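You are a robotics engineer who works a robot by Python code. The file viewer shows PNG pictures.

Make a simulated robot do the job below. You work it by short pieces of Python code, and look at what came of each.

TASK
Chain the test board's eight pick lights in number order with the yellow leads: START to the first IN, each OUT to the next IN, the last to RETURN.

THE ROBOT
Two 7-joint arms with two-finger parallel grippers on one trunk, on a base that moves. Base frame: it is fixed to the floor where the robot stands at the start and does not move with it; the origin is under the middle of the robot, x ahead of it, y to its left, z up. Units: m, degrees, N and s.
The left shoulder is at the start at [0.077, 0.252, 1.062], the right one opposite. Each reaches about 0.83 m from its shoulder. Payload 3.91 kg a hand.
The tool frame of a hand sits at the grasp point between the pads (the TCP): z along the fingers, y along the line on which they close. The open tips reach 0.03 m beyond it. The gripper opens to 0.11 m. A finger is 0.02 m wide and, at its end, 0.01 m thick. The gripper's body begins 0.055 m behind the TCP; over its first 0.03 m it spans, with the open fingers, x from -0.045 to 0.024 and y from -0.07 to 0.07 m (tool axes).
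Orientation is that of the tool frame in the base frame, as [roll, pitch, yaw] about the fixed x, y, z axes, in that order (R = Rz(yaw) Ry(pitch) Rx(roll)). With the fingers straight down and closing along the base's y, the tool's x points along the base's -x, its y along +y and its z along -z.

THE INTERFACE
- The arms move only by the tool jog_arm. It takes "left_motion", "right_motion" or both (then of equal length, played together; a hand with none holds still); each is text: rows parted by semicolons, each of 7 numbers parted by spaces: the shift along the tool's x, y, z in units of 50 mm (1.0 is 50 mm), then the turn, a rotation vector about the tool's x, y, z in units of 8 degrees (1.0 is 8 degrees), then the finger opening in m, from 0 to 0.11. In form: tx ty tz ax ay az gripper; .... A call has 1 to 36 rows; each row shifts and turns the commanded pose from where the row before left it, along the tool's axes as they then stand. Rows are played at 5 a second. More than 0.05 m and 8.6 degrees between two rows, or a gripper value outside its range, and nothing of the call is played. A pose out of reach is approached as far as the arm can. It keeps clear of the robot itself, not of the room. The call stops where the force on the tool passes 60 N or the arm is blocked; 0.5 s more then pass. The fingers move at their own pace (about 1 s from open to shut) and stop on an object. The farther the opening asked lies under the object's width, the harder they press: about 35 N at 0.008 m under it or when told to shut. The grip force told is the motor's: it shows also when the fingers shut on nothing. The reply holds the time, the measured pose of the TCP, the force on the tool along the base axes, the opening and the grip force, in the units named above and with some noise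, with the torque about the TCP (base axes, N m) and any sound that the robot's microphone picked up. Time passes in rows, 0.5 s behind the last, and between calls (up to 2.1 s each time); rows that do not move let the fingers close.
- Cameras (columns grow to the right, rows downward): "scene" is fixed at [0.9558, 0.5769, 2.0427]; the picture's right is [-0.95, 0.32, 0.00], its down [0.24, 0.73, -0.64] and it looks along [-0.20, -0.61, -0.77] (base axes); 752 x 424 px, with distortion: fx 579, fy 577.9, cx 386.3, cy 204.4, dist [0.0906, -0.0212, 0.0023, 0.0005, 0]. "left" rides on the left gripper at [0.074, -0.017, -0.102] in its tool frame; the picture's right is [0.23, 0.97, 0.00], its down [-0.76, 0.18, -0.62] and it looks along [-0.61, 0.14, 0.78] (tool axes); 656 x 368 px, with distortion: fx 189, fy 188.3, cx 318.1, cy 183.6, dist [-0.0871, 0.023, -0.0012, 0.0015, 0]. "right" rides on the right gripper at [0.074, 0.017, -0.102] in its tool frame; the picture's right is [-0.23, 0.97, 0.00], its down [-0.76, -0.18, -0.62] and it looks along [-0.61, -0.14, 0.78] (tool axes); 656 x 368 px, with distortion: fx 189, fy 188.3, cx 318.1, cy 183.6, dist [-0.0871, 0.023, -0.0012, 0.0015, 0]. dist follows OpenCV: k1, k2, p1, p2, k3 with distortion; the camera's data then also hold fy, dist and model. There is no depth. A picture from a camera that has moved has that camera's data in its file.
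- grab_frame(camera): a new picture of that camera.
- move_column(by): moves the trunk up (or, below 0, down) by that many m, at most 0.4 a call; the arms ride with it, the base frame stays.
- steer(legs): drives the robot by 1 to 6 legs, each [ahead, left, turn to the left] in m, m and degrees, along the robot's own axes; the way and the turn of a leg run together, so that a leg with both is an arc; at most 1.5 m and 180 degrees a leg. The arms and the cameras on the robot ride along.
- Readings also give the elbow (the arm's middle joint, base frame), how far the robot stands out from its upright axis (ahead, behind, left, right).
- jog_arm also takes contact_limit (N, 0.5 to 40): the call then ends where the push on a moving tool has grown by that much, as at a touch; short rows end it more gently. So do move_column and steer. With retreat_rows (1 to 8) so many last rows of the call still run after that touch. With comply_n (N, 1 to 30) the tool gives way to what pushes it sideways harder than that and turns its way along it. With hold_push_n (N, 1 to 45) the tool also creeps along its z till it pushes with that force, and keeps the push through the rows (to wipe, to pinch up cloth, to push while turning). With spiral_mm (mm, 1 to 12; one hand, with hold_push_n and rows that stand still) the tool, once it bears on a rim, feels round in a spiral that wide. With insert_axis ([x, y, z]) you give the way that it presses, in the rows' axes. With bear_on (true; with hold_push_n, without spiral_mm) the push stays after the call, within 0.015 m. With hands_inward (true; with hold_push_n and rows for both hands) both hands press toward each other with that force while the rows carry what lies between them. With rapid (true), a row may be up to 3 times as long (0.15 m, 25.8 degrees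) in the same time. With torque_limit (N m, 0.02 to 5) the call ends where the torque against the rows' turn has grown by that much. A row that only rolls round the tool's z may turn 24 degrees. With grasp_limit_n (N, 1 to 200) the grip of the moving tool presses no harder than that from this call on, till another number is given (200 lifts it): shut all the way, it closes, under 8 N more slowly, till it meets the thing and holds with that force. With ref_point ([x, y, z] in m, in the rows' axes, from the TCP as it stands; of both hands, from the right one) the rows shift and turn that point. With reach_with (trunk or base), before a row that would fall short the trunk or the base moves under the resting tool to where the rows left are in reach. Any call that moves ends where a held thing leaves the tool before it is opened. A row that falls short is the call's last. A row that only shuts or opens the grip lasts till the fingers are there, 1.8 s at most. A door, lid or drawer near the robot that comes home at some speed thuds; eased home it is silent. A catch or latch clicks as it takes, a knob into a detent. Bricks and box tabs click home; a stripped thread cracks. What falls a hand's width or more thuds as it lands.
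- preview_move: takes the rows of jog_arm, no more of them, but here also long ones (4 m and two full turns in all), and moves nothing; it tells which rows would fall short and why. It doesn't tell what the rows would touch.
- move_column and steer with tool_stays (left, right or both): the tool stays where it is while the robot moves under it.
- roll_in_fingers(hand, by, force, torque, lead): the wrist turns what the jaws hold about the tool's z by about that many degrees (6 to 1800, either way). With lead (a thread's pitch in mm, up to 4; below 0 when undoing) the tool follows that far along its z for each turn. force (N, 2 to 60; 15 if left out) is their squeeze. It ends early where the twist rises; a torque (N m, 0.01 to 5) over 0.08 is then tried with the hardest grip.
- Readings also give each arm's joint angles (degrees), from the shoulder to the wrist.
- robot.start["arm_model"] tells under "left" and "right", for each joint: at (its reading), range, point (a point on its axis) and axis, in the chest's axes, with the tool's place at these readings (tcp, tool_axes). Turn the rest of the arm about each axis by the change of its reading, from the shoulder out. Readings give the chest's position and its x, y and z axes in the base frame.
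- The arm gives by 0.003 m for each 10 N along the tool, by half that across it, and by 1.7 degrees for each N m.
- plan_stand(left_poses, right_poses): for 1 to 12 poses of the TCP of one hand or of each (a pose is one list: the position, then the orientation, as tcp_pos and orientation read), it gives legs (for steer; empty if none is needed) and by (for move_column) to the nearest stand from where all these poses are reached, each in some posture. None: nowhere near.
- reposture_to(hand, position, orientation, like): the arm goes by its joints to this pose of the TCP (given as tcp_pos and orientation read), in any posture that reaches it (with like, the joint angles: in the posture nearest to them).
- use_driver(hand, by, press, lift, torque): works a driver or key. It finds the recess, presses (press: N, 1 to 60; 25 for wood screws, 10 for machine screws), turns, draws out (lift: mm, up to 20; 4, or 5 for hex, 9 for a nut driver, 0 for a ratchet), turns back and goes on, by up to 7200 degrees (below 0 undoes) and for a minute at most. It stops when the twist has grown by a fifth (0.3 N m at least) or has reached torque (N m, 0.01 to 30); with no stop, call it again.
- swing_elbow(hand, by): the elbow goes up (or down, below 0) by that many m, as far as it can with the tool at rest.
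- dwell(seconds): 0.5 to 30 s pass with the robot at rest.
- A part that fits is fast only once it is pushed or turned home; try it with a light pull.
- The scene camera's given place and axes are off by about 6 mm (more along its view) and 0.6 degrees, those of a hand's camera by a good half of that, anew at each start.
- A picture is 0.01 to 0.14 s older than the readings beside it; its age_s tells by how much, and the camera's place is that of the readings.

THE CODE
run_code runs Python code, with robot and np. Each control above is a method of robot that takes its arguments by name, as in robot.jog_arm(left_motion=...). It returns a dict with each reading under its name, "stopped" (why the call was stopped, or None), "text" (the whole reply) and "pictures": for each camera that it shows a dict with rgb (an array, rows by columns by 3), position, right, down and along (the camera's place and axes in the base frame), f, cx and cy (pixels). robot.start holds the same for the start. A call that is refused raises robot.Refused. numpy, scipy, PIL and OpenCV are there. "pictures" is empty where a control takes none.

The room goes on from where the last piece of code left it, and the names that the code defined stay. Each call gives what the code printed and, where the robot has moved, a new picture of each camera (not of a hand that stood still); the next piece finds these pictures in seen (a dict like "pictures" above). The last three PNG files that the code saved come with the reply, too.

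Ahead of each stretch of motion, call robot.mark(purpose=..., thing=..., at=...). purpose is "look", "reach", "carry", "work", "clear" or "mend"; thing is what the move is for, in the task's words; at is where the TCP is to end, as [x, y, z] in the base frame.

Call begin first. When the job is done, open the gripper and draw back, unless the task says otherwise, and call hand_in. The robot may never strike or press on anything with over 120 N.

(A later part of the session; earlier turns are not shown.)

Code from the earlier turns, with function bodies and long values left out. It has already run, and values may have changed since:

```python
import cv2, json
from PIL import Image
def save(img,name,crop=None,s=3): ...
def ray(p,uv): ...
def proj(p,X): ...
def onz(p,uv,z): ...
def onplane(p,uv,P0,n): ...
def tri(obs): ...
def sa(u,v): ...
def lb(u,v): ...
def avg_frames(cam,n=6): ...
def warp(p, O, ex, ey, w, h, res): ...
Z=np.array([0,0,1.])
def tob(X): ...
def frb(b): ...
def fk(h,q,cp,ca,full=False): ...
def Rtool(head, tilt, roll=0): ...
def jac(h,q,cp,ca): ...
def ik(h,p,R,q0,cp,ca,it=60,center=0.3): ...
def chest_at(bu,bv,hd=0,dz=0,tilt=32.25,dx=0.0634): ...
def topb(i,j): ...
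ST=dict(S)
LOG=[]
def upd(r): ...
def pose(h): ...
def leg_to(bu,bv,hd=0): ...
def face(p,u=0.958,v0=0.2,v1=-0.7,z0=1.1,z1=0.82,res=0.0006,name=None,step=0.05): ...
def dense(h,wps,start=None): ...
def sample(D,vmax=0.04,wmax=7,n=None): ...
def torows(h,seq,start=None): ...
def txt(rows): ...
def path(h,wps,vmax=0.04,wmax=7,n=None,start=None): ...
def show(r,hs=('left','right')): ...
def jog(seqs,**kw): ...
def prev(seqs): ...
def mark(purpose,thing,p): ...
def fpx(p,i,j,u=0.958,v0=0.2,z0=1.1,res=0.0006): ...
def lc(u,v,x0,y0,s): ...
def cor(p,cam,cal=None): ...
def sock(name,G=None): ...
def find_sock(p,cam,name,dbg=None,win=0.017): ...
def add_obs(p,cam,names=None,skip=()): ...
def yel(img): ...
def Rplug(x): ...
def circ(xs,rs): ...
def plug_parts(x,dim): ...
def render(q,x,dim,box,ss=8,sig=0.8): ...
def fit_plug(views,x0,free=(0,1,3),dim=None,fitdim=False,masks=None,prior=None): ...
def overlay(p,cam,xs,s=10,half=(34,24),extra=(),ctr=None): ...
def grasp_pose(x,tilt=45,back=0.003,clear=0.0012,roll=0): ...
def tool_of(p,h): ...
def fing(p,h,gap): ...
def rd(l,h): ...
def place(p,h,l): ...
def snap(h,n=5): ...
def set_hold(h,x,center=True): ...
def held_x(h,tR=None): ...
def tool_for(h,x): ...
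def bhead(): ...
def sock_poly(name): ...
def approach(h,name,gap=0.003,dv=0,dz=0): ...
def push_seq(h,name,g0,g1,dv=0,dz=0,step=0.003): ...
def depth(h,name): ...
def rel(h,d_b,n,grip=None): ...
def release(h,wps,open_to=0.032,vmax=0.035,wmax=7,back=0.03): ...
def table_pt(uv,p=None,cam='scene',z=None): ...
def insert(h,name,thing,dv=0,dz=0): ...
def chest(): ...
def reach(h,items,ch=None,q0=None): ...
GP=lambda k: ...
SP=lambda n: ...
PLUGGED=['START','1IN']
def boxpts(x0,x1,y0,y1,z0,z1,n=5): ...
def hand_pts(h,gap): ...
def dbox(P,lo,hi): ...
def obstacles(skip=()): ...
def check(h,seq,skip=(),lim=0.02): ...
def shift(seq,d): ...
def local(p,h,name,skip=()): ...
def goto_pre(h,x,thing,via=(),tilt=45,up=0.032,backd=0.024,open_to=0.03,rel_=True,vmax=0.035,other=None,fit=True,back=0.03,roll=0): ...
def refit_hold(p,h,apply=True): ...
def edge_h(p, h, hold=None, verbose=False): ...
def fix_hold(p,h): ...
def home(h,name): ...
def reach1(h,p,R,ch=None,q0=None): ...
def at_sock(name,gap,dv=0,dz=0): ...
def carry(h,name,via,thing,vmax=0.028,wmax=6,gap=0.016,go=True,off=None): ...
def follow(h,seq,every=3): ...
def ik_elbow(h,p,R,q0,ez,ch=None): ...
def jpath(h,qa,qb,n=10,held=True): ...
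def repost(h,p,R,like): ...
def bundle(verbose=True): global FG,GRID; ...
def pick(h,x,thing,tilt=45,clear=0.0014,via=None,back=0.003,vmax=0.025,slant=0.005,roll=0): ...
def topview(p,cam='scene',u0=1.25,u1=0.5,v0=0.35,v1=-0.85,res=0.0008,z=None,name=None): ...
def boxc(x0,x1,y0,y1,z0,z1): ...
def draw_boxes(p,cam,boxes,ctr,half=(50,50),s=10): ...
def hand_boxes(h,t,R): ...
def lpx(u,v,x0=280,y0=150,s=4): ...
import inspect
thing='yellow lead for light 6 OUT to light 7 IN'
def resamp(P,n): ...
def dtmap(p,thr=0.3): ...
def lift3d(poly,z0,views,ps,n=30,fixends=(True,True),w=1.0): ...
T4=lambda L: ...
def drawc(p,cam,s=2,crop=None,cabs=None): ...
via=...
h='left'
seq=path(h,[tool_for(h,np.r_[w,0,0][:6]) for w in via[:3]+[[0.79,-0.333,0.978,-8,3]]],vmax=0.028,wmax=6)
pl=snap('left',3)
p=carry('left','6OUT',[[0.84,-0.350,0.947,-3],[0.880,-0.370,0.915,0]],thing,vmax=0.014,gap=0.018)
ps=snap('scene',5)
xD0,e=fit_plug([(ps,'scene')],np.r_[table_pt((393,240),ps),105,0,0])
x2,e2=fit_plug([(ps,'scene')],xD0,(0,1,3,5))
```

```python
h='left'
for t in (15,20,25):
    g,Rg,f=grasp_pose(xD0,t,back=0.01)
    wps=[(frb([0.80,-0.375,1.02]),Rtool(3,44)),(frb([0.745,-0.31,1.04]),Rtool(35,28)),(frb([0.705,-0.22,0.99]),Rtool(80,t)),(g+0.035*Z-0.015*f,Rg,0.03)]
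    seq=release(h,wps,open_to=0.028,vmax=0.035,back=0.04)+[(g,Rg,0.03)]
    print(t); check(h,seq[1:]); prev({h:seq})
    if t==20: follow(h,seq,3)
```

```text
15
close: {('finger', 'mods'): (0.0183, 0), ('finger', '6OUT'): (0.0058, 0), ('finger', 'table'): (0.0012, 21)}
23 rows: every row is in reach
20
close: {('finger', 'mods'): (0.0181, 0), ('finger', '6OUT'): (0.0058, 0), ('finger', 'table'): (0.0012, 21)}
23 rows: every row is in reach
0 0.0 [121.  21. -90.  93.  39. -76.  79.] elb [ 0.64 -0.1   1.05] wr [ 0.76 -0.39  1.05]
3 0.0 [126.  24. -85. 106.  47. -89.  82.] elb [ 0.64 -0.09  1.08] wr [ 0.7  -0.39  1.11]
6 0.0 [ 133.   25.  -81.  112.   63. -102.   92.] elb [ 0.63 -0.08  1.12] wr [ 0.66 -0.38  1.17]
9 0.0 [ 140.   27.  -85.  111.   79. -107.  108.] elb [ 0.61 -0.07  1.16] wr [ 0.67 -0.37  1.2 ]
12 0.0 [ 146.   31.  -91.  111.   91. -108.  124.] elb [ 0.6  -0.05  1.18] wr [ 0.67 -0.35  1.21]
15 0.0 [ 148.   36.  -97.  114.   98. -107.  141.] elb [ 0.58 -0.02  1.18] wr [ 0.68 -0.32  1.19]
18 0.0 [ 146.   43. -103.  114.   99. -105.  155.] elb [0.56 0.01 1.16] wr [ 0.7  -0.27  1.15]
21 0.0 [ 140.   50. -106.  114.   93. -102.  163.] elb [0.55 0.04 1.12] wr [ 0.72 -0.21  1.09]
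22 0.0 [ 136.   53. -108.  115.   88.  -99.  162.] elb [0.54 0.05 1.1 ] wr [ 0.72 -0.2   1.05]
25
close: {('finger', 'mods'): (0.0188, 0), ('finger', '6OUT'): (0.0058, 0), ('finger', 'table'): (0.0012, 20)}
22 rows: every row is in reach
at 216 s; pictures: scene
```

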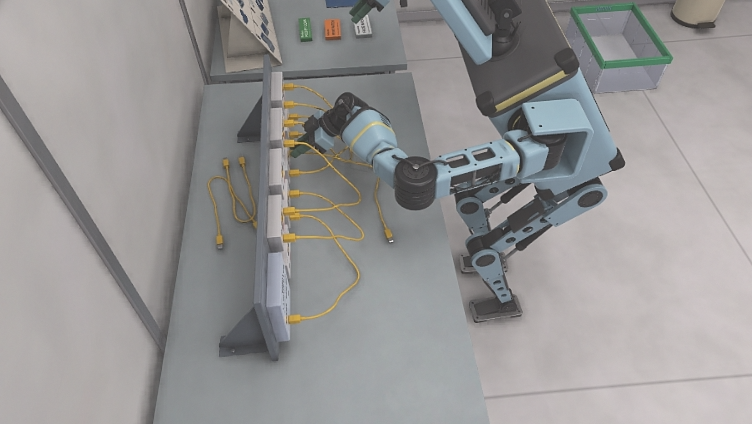

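```python
t=20
g,Rg,f=grasp_pose(xD0,t,back=0.009)
wps=[(frb([0.80,-0.375,1.02]),Rtool(3,44)),(frb([0.74,-0.31,1.04]),Rtool(35,28)),(frb([0.70,-0.22,0.99]),Rtool(80,t)),(g+0.032*Z-0.012*f,Rg,0.03)]
seq=release(h,wps,open_to=0.028,vmax=0.035,back=0.04)
mark('reach',thing,g); r=jog({h:seq})
p=snap(h); ps=snap('scene',4); save(ps['rgb'],'s.png',(230,50,480,330),4)
x,e=fit_plug([(p,h)],xD0); x2,e2=fit_plug([(p,h)],x,(0,1,3,5)); print(x,e,x2,e2)
a=overlay(p,h,[x],s=12,half=(40,36)); b=overlay(p,h,[],s=12,half=(40,36),ctr=x[:3])
Image.fromarray(np.hstack([a,b])).save('a.png')
```

```text
t 221.6 stopped: None
left tcp_b [ 0.7022 -0.1433  0.906 ] head 101.8 tilt 20.1 roll 0.8 F_b [1.1 1.  0.1] T_b [-0.01  0.02 -0.04] gap 0.03 grip 0.1 q [141.7, 50.2, -110.4, 113.7, 94.0, -99.8, 162.4] elb [0.545 0.044 1.131]
left joints allow a turn about the tool's z of: [330.0, -10.0]
[  0.7007  -0.1235   0.8472 101.2224   0.       0.    ] 0.15777808 [  0.7007  -0.1235   0.8472 101.0154   0.       3.9401] 0.14790502
at 222 s; pictures: scene, left, s.png, a.png
```

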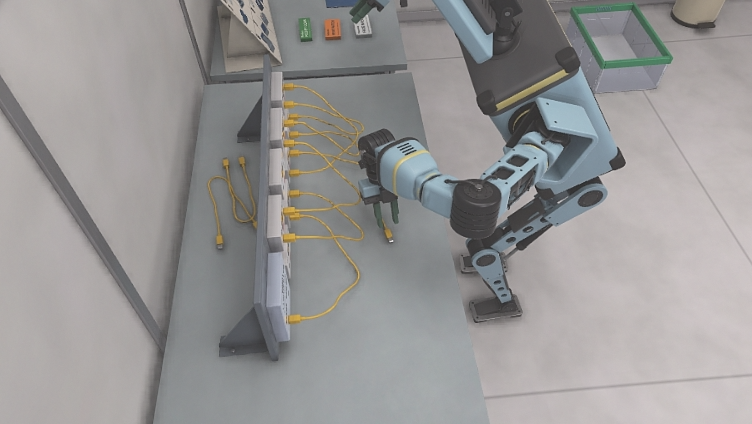

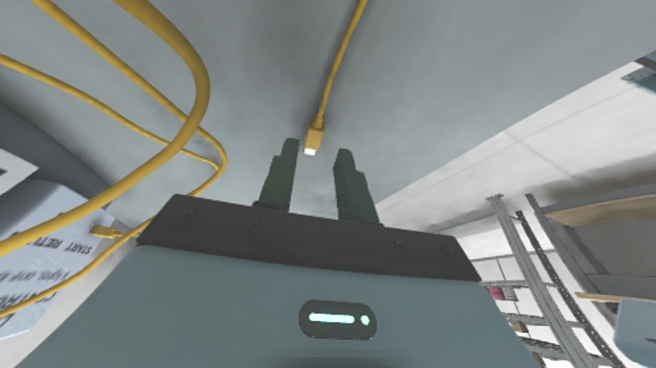

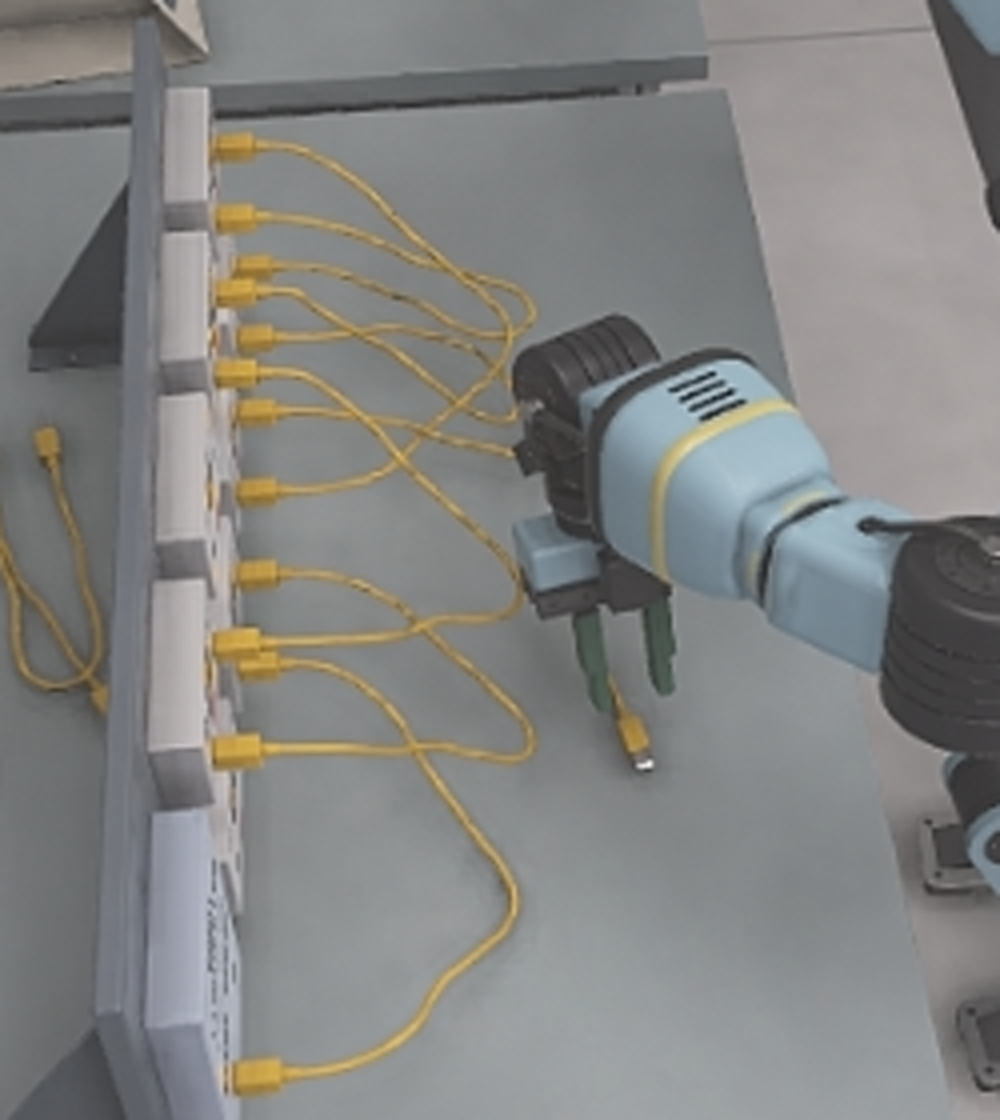

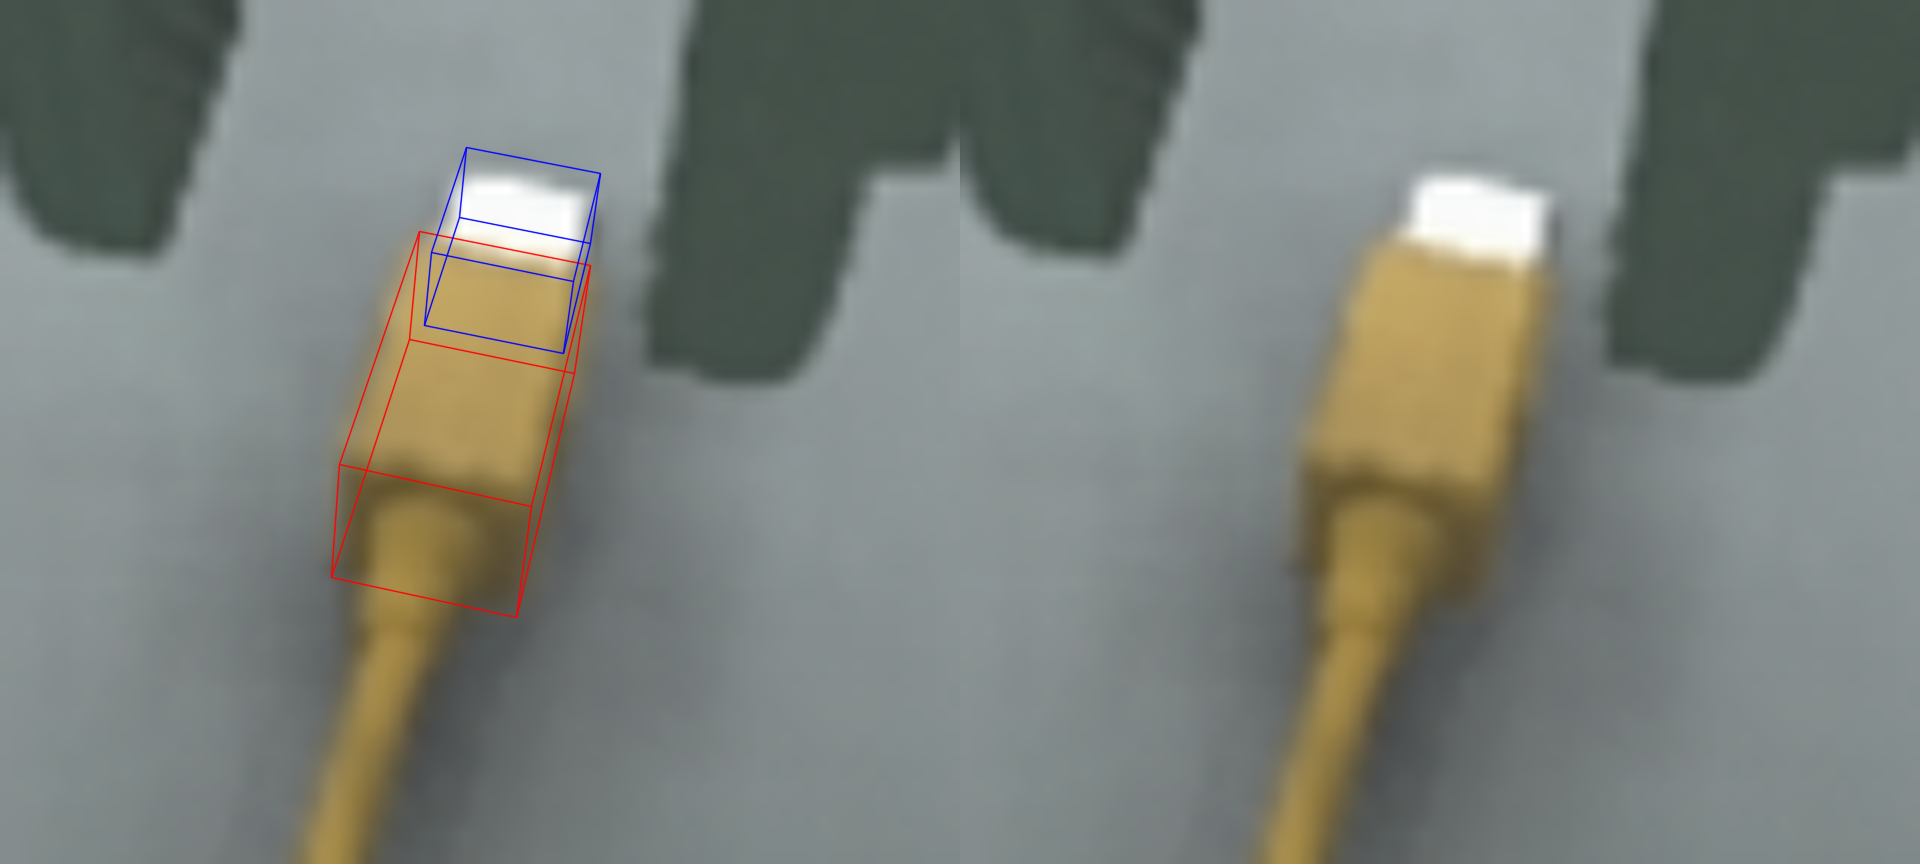

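```python
ok=pick('left',x,thing,tilt=20,slant=0.004,back=0.009); print(ok)
via=[[0.697,-0.125,0.885,100],[0.69,-0.13,0.965,72],[0.735,-0.145,1.025,32],[0.83,-0.16,1.03,5]]
if ok:
    carry('left','7IN',via,thing,go=False)
    pl=snap('left'); save(overlay(pl,'left',[held_x('left')],half=(40,36)),'o.png',None,1); print(edge_h(pl,'left')*1000)
```

```text
t 223.2 stopped: None
left tcp_b [ 0.7036 -0.1346  0.8751] head 101.1 tilt 19.7 roll -0.0 F_b [0.6 0.3 0.3] T_b [0.01 0.02 0.  ] gap 0.0136 grip 35.3 q [138.3, 51.6, -111.7, 114.4, 89.3, -96.7, 161.8] elb [0.54  0.051 1.113]
left joints allow a turn about the tool's z of: [330.0, -10.0]
hold [-0.0001  0.      0.0286] FLAT
True
close: {('finger', 'table'): (0.0177, 0)}
21 rows: every row is in reach
[0.1 0.6]
at 223 s; pictures: scene, left, o.png
```

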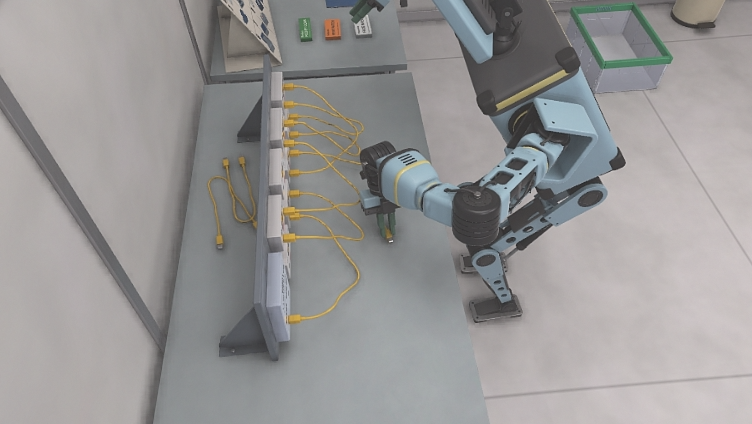

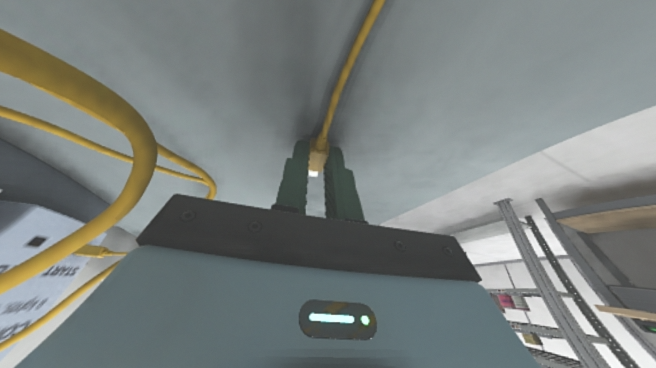

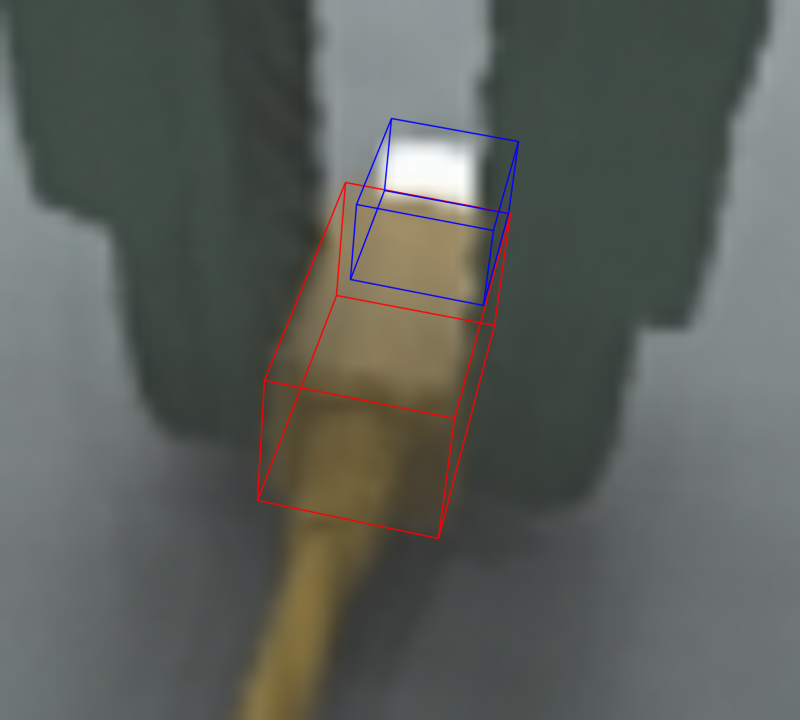

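```python
p=carry('left','7IN',via,thing)
if p is not None:
    dv,dz=local(p,'left','7IN'); print(edge_h(p,'left')*1000)
    ps=snap('scene',3); save(ps['rgb'],'s.png',(230,50,480,330),4)
```

```text
close: {('finger', 'table'): (0.0177, 0)}
21 rows: every row is in reach
t 227.9 stopped: None
left tcp_b [ 0.8916 -0.1669  1.0361] head -0.5 tilt 20.0 roll 0.1 F_b [-0.5  0.3  1.1] T_b [-0.   -0.03 -0.01] gap 0.0136 grip 34.4 q [143.5, 40.6, -96.9, 79.0, 92.1, -84.1, 38.0] elb [ 0.575 -0.001  1.156]
left joints allow a turn about the tool's z of: [210.0, -130.0]
held [ 0.9015 -0.1669  1.0093 -0.4658 -0.      0.094 ]
[('RETURN', [0.6, -0.1]), ('7OUT', [0.4, -0.2]), ('8OUT', [0.5, -0.4])] -> [ 0.42 -0.19]
[0.1 0.9]
at 228 s; pictures: scene, left, a.png, s.png
```

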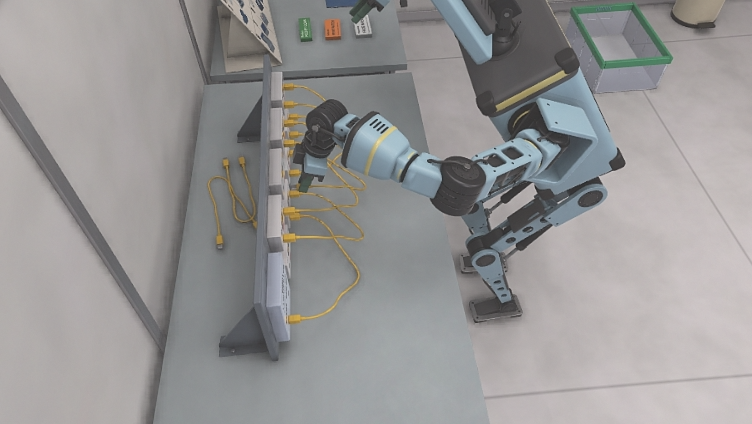

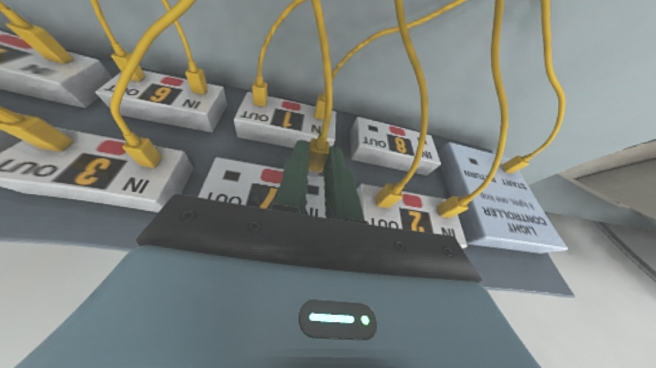

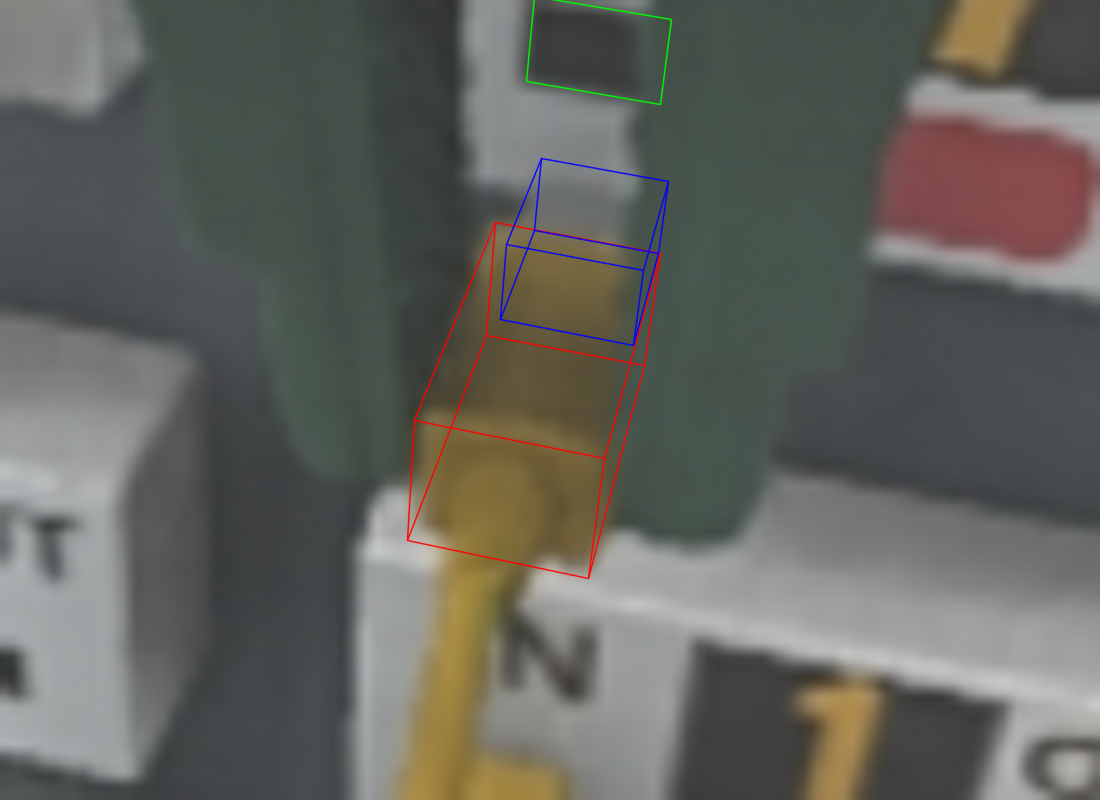

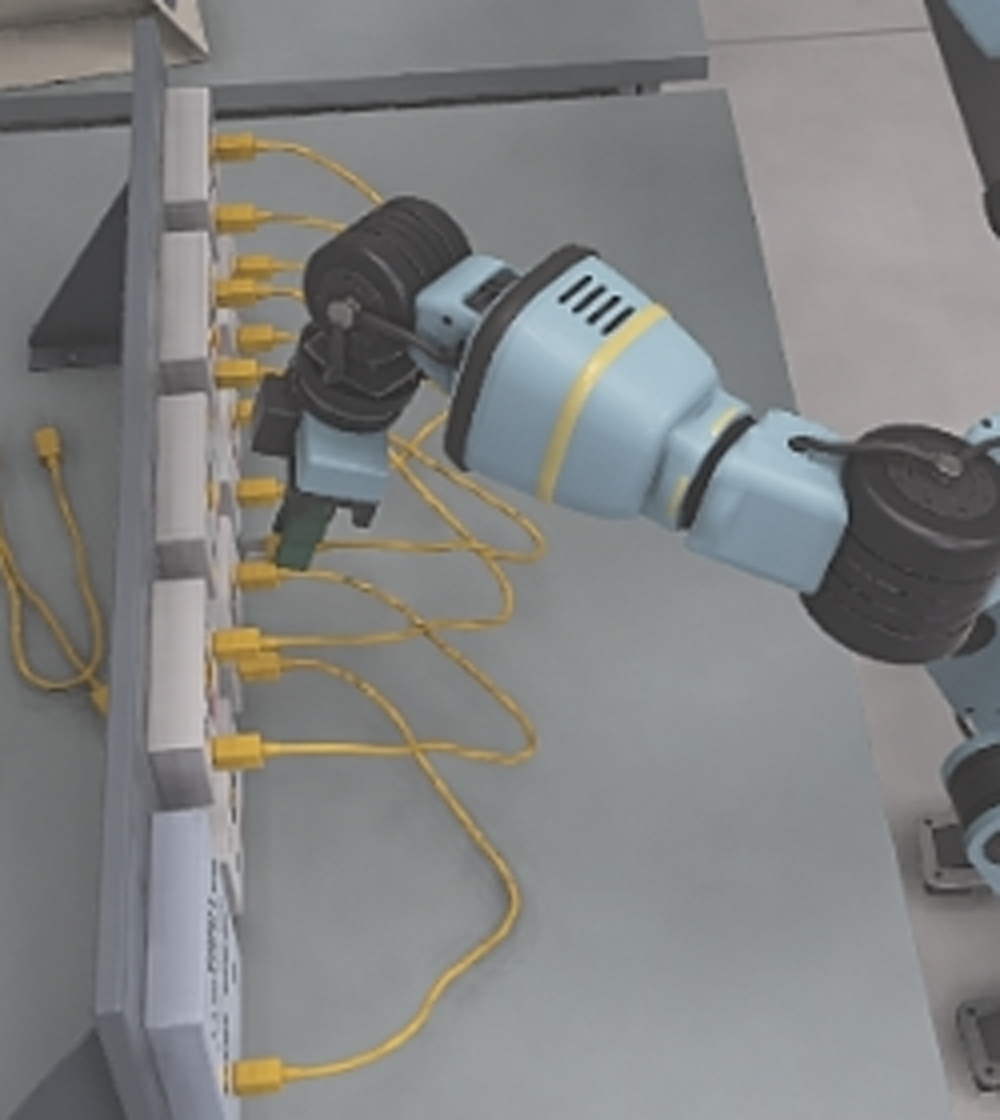

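```python
ok=insert('left','7IN',thing,dv,dz); print(ok)
if ok: PLUGGED.append('7IN')
ps=snap('scene',5); save(ps['rgb'],'s.png',(190,50,440,330),4)
```

```text
t 229.7 stopped: None
left tcp_b [ 0.9124 -0.1617  1.0441] head -0.4 tilt 19.9 roll -0.0 F_b [-4.2 -0.6  0.7] T_b [ 0.    0.09 -0.04] gap 0.0136 grip 35.0 q [142.8, 37.4, -96.1, 71.4, 92.4, -84.6, 33.5] elb [ 0.585 -0.018  1.157]
left joints allow a turn about the tool's z of: [200.0, -140.0]
nose tip from socket (in, left, up) mm [3.8 1.3 1.6] angles [-0.4  0.1 -0. ]
nose tip from socket (in, left, up) mm [3.8 1.3 1.6] angles [-0.4  0.1 -0. ]
t 230.8 stopped: None
left tcp_b [ 0.9224 -0.1622  1.0432] head -0.4 tilt 19.0 roll 0.0 F_b [-17.1   1.3   0.5] T_b [ 0.03  0.41 -0.01] gap 0.0136 grip 34.5 q [142.0, 34.8, -95.8, 66.2, 92.7, -85.3, 31.0] elb [ 0.593 -0.03   1.157]
left joints allow a turn about the tool's z of: [200.0, -140.0]
heard: snap
nose tip from socket (in, left, up) mm [13.4  0.8  0.1] angles [-0.4  1.   0. ]
t 231.6 stopped: None
left tcp_b [ 0.921  -0.1625  1.0445] head -0.4 tilt 20.4 roll -0.0 F_b [ 5.1 -0.1  1.8] T_b [ 0.01 -0.18 -0.02] gap 0.0136 grip 34.5 q [142.2, 36.5, -95.5, 69.4, 91.7, -84.2, 32.7] elb [ 0.59  -0.019  1.155]
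left joints allow a turn about the tool's z of: [200.0, -140.0]
nose tip from socket (in, left, up) mm [12.7  0.5  2.3] angles [-0.4 -0.4 -0. ]
True
at 232 s; pictures: scene, left, s.png
```

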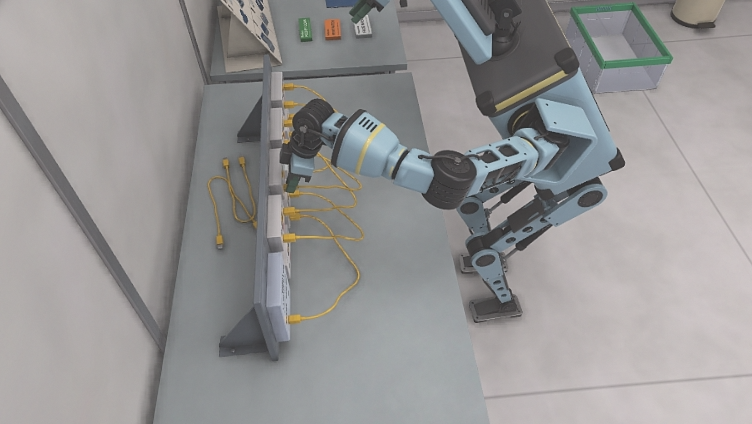

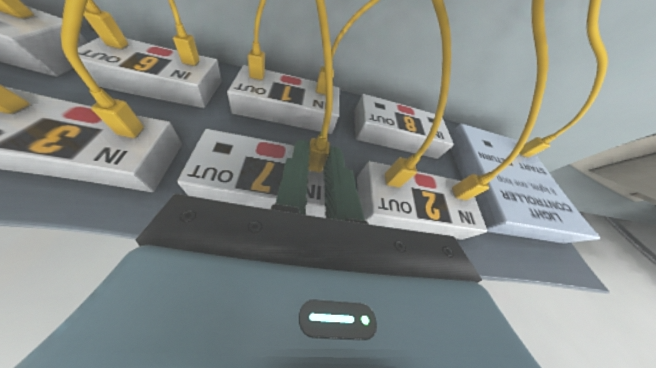

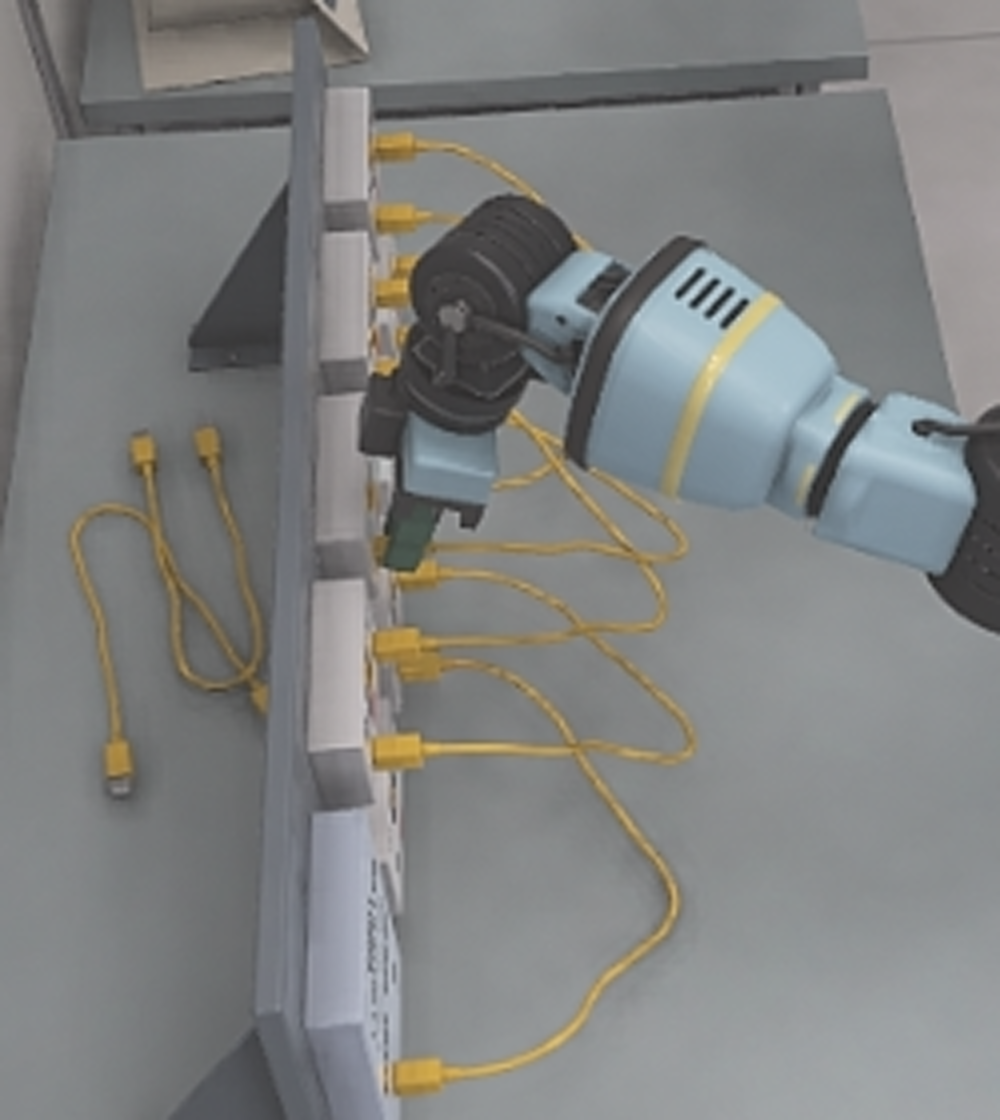

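```python
print(LOG[-1]['text'])
print([k for k in robot.start.keys()])
print(robot.start['text'][:3000])
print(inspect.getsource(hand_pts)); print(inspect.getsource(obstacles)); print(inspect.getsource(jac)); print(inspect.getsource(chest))
w=topview(ps,'scene',1.26,0.98,-0.08,-0.52,res=0.0003,name='t.png')
```

```text
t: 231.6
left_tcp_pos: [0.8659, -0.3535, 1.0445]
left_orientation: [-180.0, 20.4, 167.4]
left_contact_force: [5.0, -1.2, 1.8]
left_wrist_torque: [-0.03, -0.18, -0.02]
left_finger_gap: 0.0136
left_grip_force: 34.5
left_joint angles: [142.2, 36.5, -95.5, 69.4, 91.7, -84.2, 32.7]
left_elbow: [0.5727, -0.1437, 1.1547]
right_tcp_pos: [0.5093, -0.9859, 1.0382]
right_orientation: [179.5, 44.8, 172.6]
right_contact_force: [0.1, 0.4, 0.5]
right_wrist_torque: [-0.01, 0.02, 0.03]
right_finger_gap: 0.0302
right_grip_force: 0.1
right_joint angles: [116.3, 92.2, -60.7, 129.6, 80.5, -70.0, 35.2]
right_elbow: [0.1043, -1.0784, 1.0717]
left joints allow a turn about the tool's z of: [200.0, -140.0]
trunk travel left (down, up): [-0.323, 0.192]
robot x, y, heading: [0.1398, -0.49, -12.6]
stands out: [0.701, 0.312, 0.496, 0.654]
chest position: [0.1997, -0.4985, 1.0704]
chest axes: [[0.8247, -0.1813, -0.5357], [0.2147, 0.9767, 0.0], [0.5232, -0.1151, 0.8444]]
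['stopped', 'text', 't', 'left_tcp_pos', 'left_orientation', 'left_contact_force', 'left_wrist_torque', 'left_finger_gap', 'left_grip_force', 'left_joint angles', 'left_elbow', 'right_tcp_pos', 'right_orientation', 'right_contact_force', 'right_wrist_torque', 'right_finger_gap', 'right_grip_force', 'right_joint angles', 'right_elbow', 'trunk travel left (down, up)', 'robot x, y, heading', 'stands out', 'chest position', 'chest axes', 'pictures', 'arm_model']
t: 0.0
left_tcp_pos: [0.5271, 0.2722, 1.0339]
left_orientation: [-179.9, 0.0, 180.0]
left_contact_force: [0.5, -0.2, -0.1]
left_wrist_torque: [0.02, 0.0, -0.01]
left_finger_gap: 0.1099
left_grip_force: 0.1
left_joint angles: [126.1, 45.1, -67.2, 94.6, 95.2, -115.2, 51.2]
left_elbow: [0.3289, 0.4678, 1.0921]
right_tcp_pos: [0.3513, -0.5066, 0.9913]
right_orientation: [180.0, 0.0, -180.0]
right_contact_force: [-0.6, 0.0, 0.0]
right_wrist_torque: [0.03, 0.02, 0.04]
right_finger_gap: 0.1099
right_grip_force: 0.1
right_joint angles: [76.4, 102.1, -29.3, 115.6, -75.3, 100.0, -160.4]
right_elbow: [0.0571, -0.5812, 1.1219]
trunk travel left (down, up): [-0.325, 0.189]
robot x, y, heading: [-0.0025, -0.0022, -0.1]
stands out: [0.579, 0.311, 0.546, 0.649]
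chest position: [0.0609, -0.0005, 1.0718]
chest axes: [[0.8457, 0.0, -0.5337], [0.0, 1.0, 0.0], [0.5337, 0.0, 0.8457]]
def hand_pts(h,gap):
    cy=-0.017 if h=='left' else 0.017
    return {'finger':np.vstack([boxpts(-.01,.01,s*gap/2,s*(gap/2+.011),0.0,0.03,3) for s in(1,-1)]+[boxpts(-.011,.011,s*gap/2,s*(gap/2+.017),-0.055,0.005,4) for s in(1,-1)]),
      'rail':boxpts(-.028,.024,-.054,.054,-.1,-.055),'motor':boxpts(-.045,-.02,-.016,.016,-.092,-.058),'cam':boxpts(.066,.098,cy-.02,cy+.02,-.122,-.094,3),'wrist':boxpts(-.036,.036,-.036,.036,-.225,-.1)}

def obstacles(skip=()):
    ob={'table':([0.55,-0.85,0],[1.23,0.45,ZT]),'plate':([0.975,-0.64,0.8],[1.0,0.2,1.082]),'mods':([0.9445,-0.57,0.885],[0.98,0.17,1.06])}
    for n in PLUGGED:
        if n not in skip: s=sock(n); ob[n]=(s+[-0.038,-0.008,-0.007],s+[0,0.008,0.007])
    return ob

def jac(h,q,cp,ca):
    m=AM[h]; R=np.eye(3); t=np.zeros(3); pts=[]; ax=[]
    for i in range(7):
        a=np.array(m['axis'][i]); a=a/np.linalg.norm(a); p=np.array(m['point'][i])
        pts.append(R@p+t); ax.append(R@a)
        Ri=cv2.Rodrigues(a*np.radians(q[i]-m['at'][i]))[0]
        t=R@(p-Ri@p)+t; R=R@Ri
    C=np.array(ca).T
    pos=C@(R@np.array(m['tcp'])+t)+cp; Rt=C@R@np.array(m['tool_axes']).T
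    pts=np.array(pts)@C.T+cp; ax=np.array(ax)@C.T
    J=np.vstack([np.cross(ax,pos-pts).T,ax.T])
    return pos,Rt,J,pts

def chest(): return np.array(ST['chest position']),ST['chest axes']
at 232 s; pictures: t.png
```

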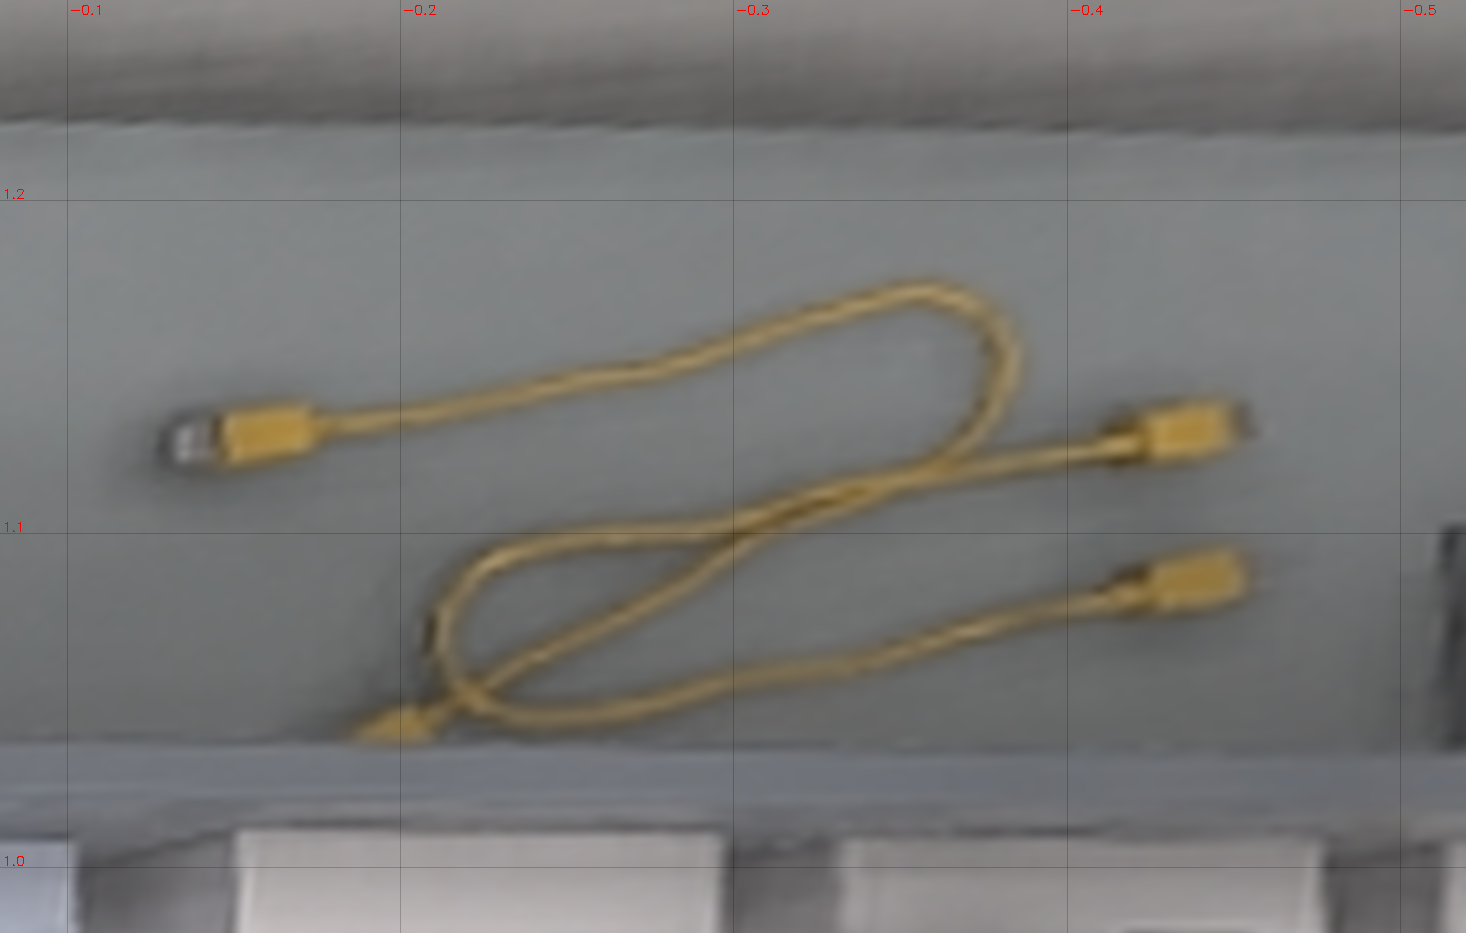

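```python
cp,ca=chest(); q=ST['left_joint angles']; pos,Rt,J,pts=jac('left',q,cp,ca); print(tob(pts).round(3),tob(pos))
qs=cor(ps,'scene'); s=6; x0,y0=270,80
im=cv2.resize(ps['rgb'][y0:y0+150,x0:x0+230],None,fx=s,fy=s,interpolation=cv2.INTER_CUBIC)
T=lambda X:tuple(int(round(t)) for t in (proj(qs,X)-[x0,y0]+.5)*s)
W,E=pts[5],pts[3]; d=(E-W)/np.linalg.norm(E-W); cam=np.array(qs['position'])
for k in np.arange(0,0.33,0.03):
    P=W+d*k; n=np.cross(d,P-cam); n/=np.linalg.norm(n)
    for rr in (0.03,0.04,0.05,0.06,0.07):
        for sg in (1,-1): cv2.circle(im,T(P+sg*rr*n),2,(255,0,0) if rr!=0.05 else (0,0,255),-1)
    cv2.circle(im,T(P),3,(0,160,0),-1)
Image.fromarray(im).save('a.png')
save(ps['rgb'],'s.png',(430,0,680,340),4)
```

```text
[[ 0.318 -0.263  1.06 ]
 [ 0.318 -0.193  1.06 ]
 [ 0.394 -0.134  1.087]
 [ 0.588 -0.02   1.154]
 [ 0.684 -0.048  1.18 ]
 [ 0.854 -0.162  1.221]
 [ 0.873 -0.162  1.17 ]] [ 0.9206 -0.1625  1.0433]
at 232 s; pictures: a.png, s.png
```

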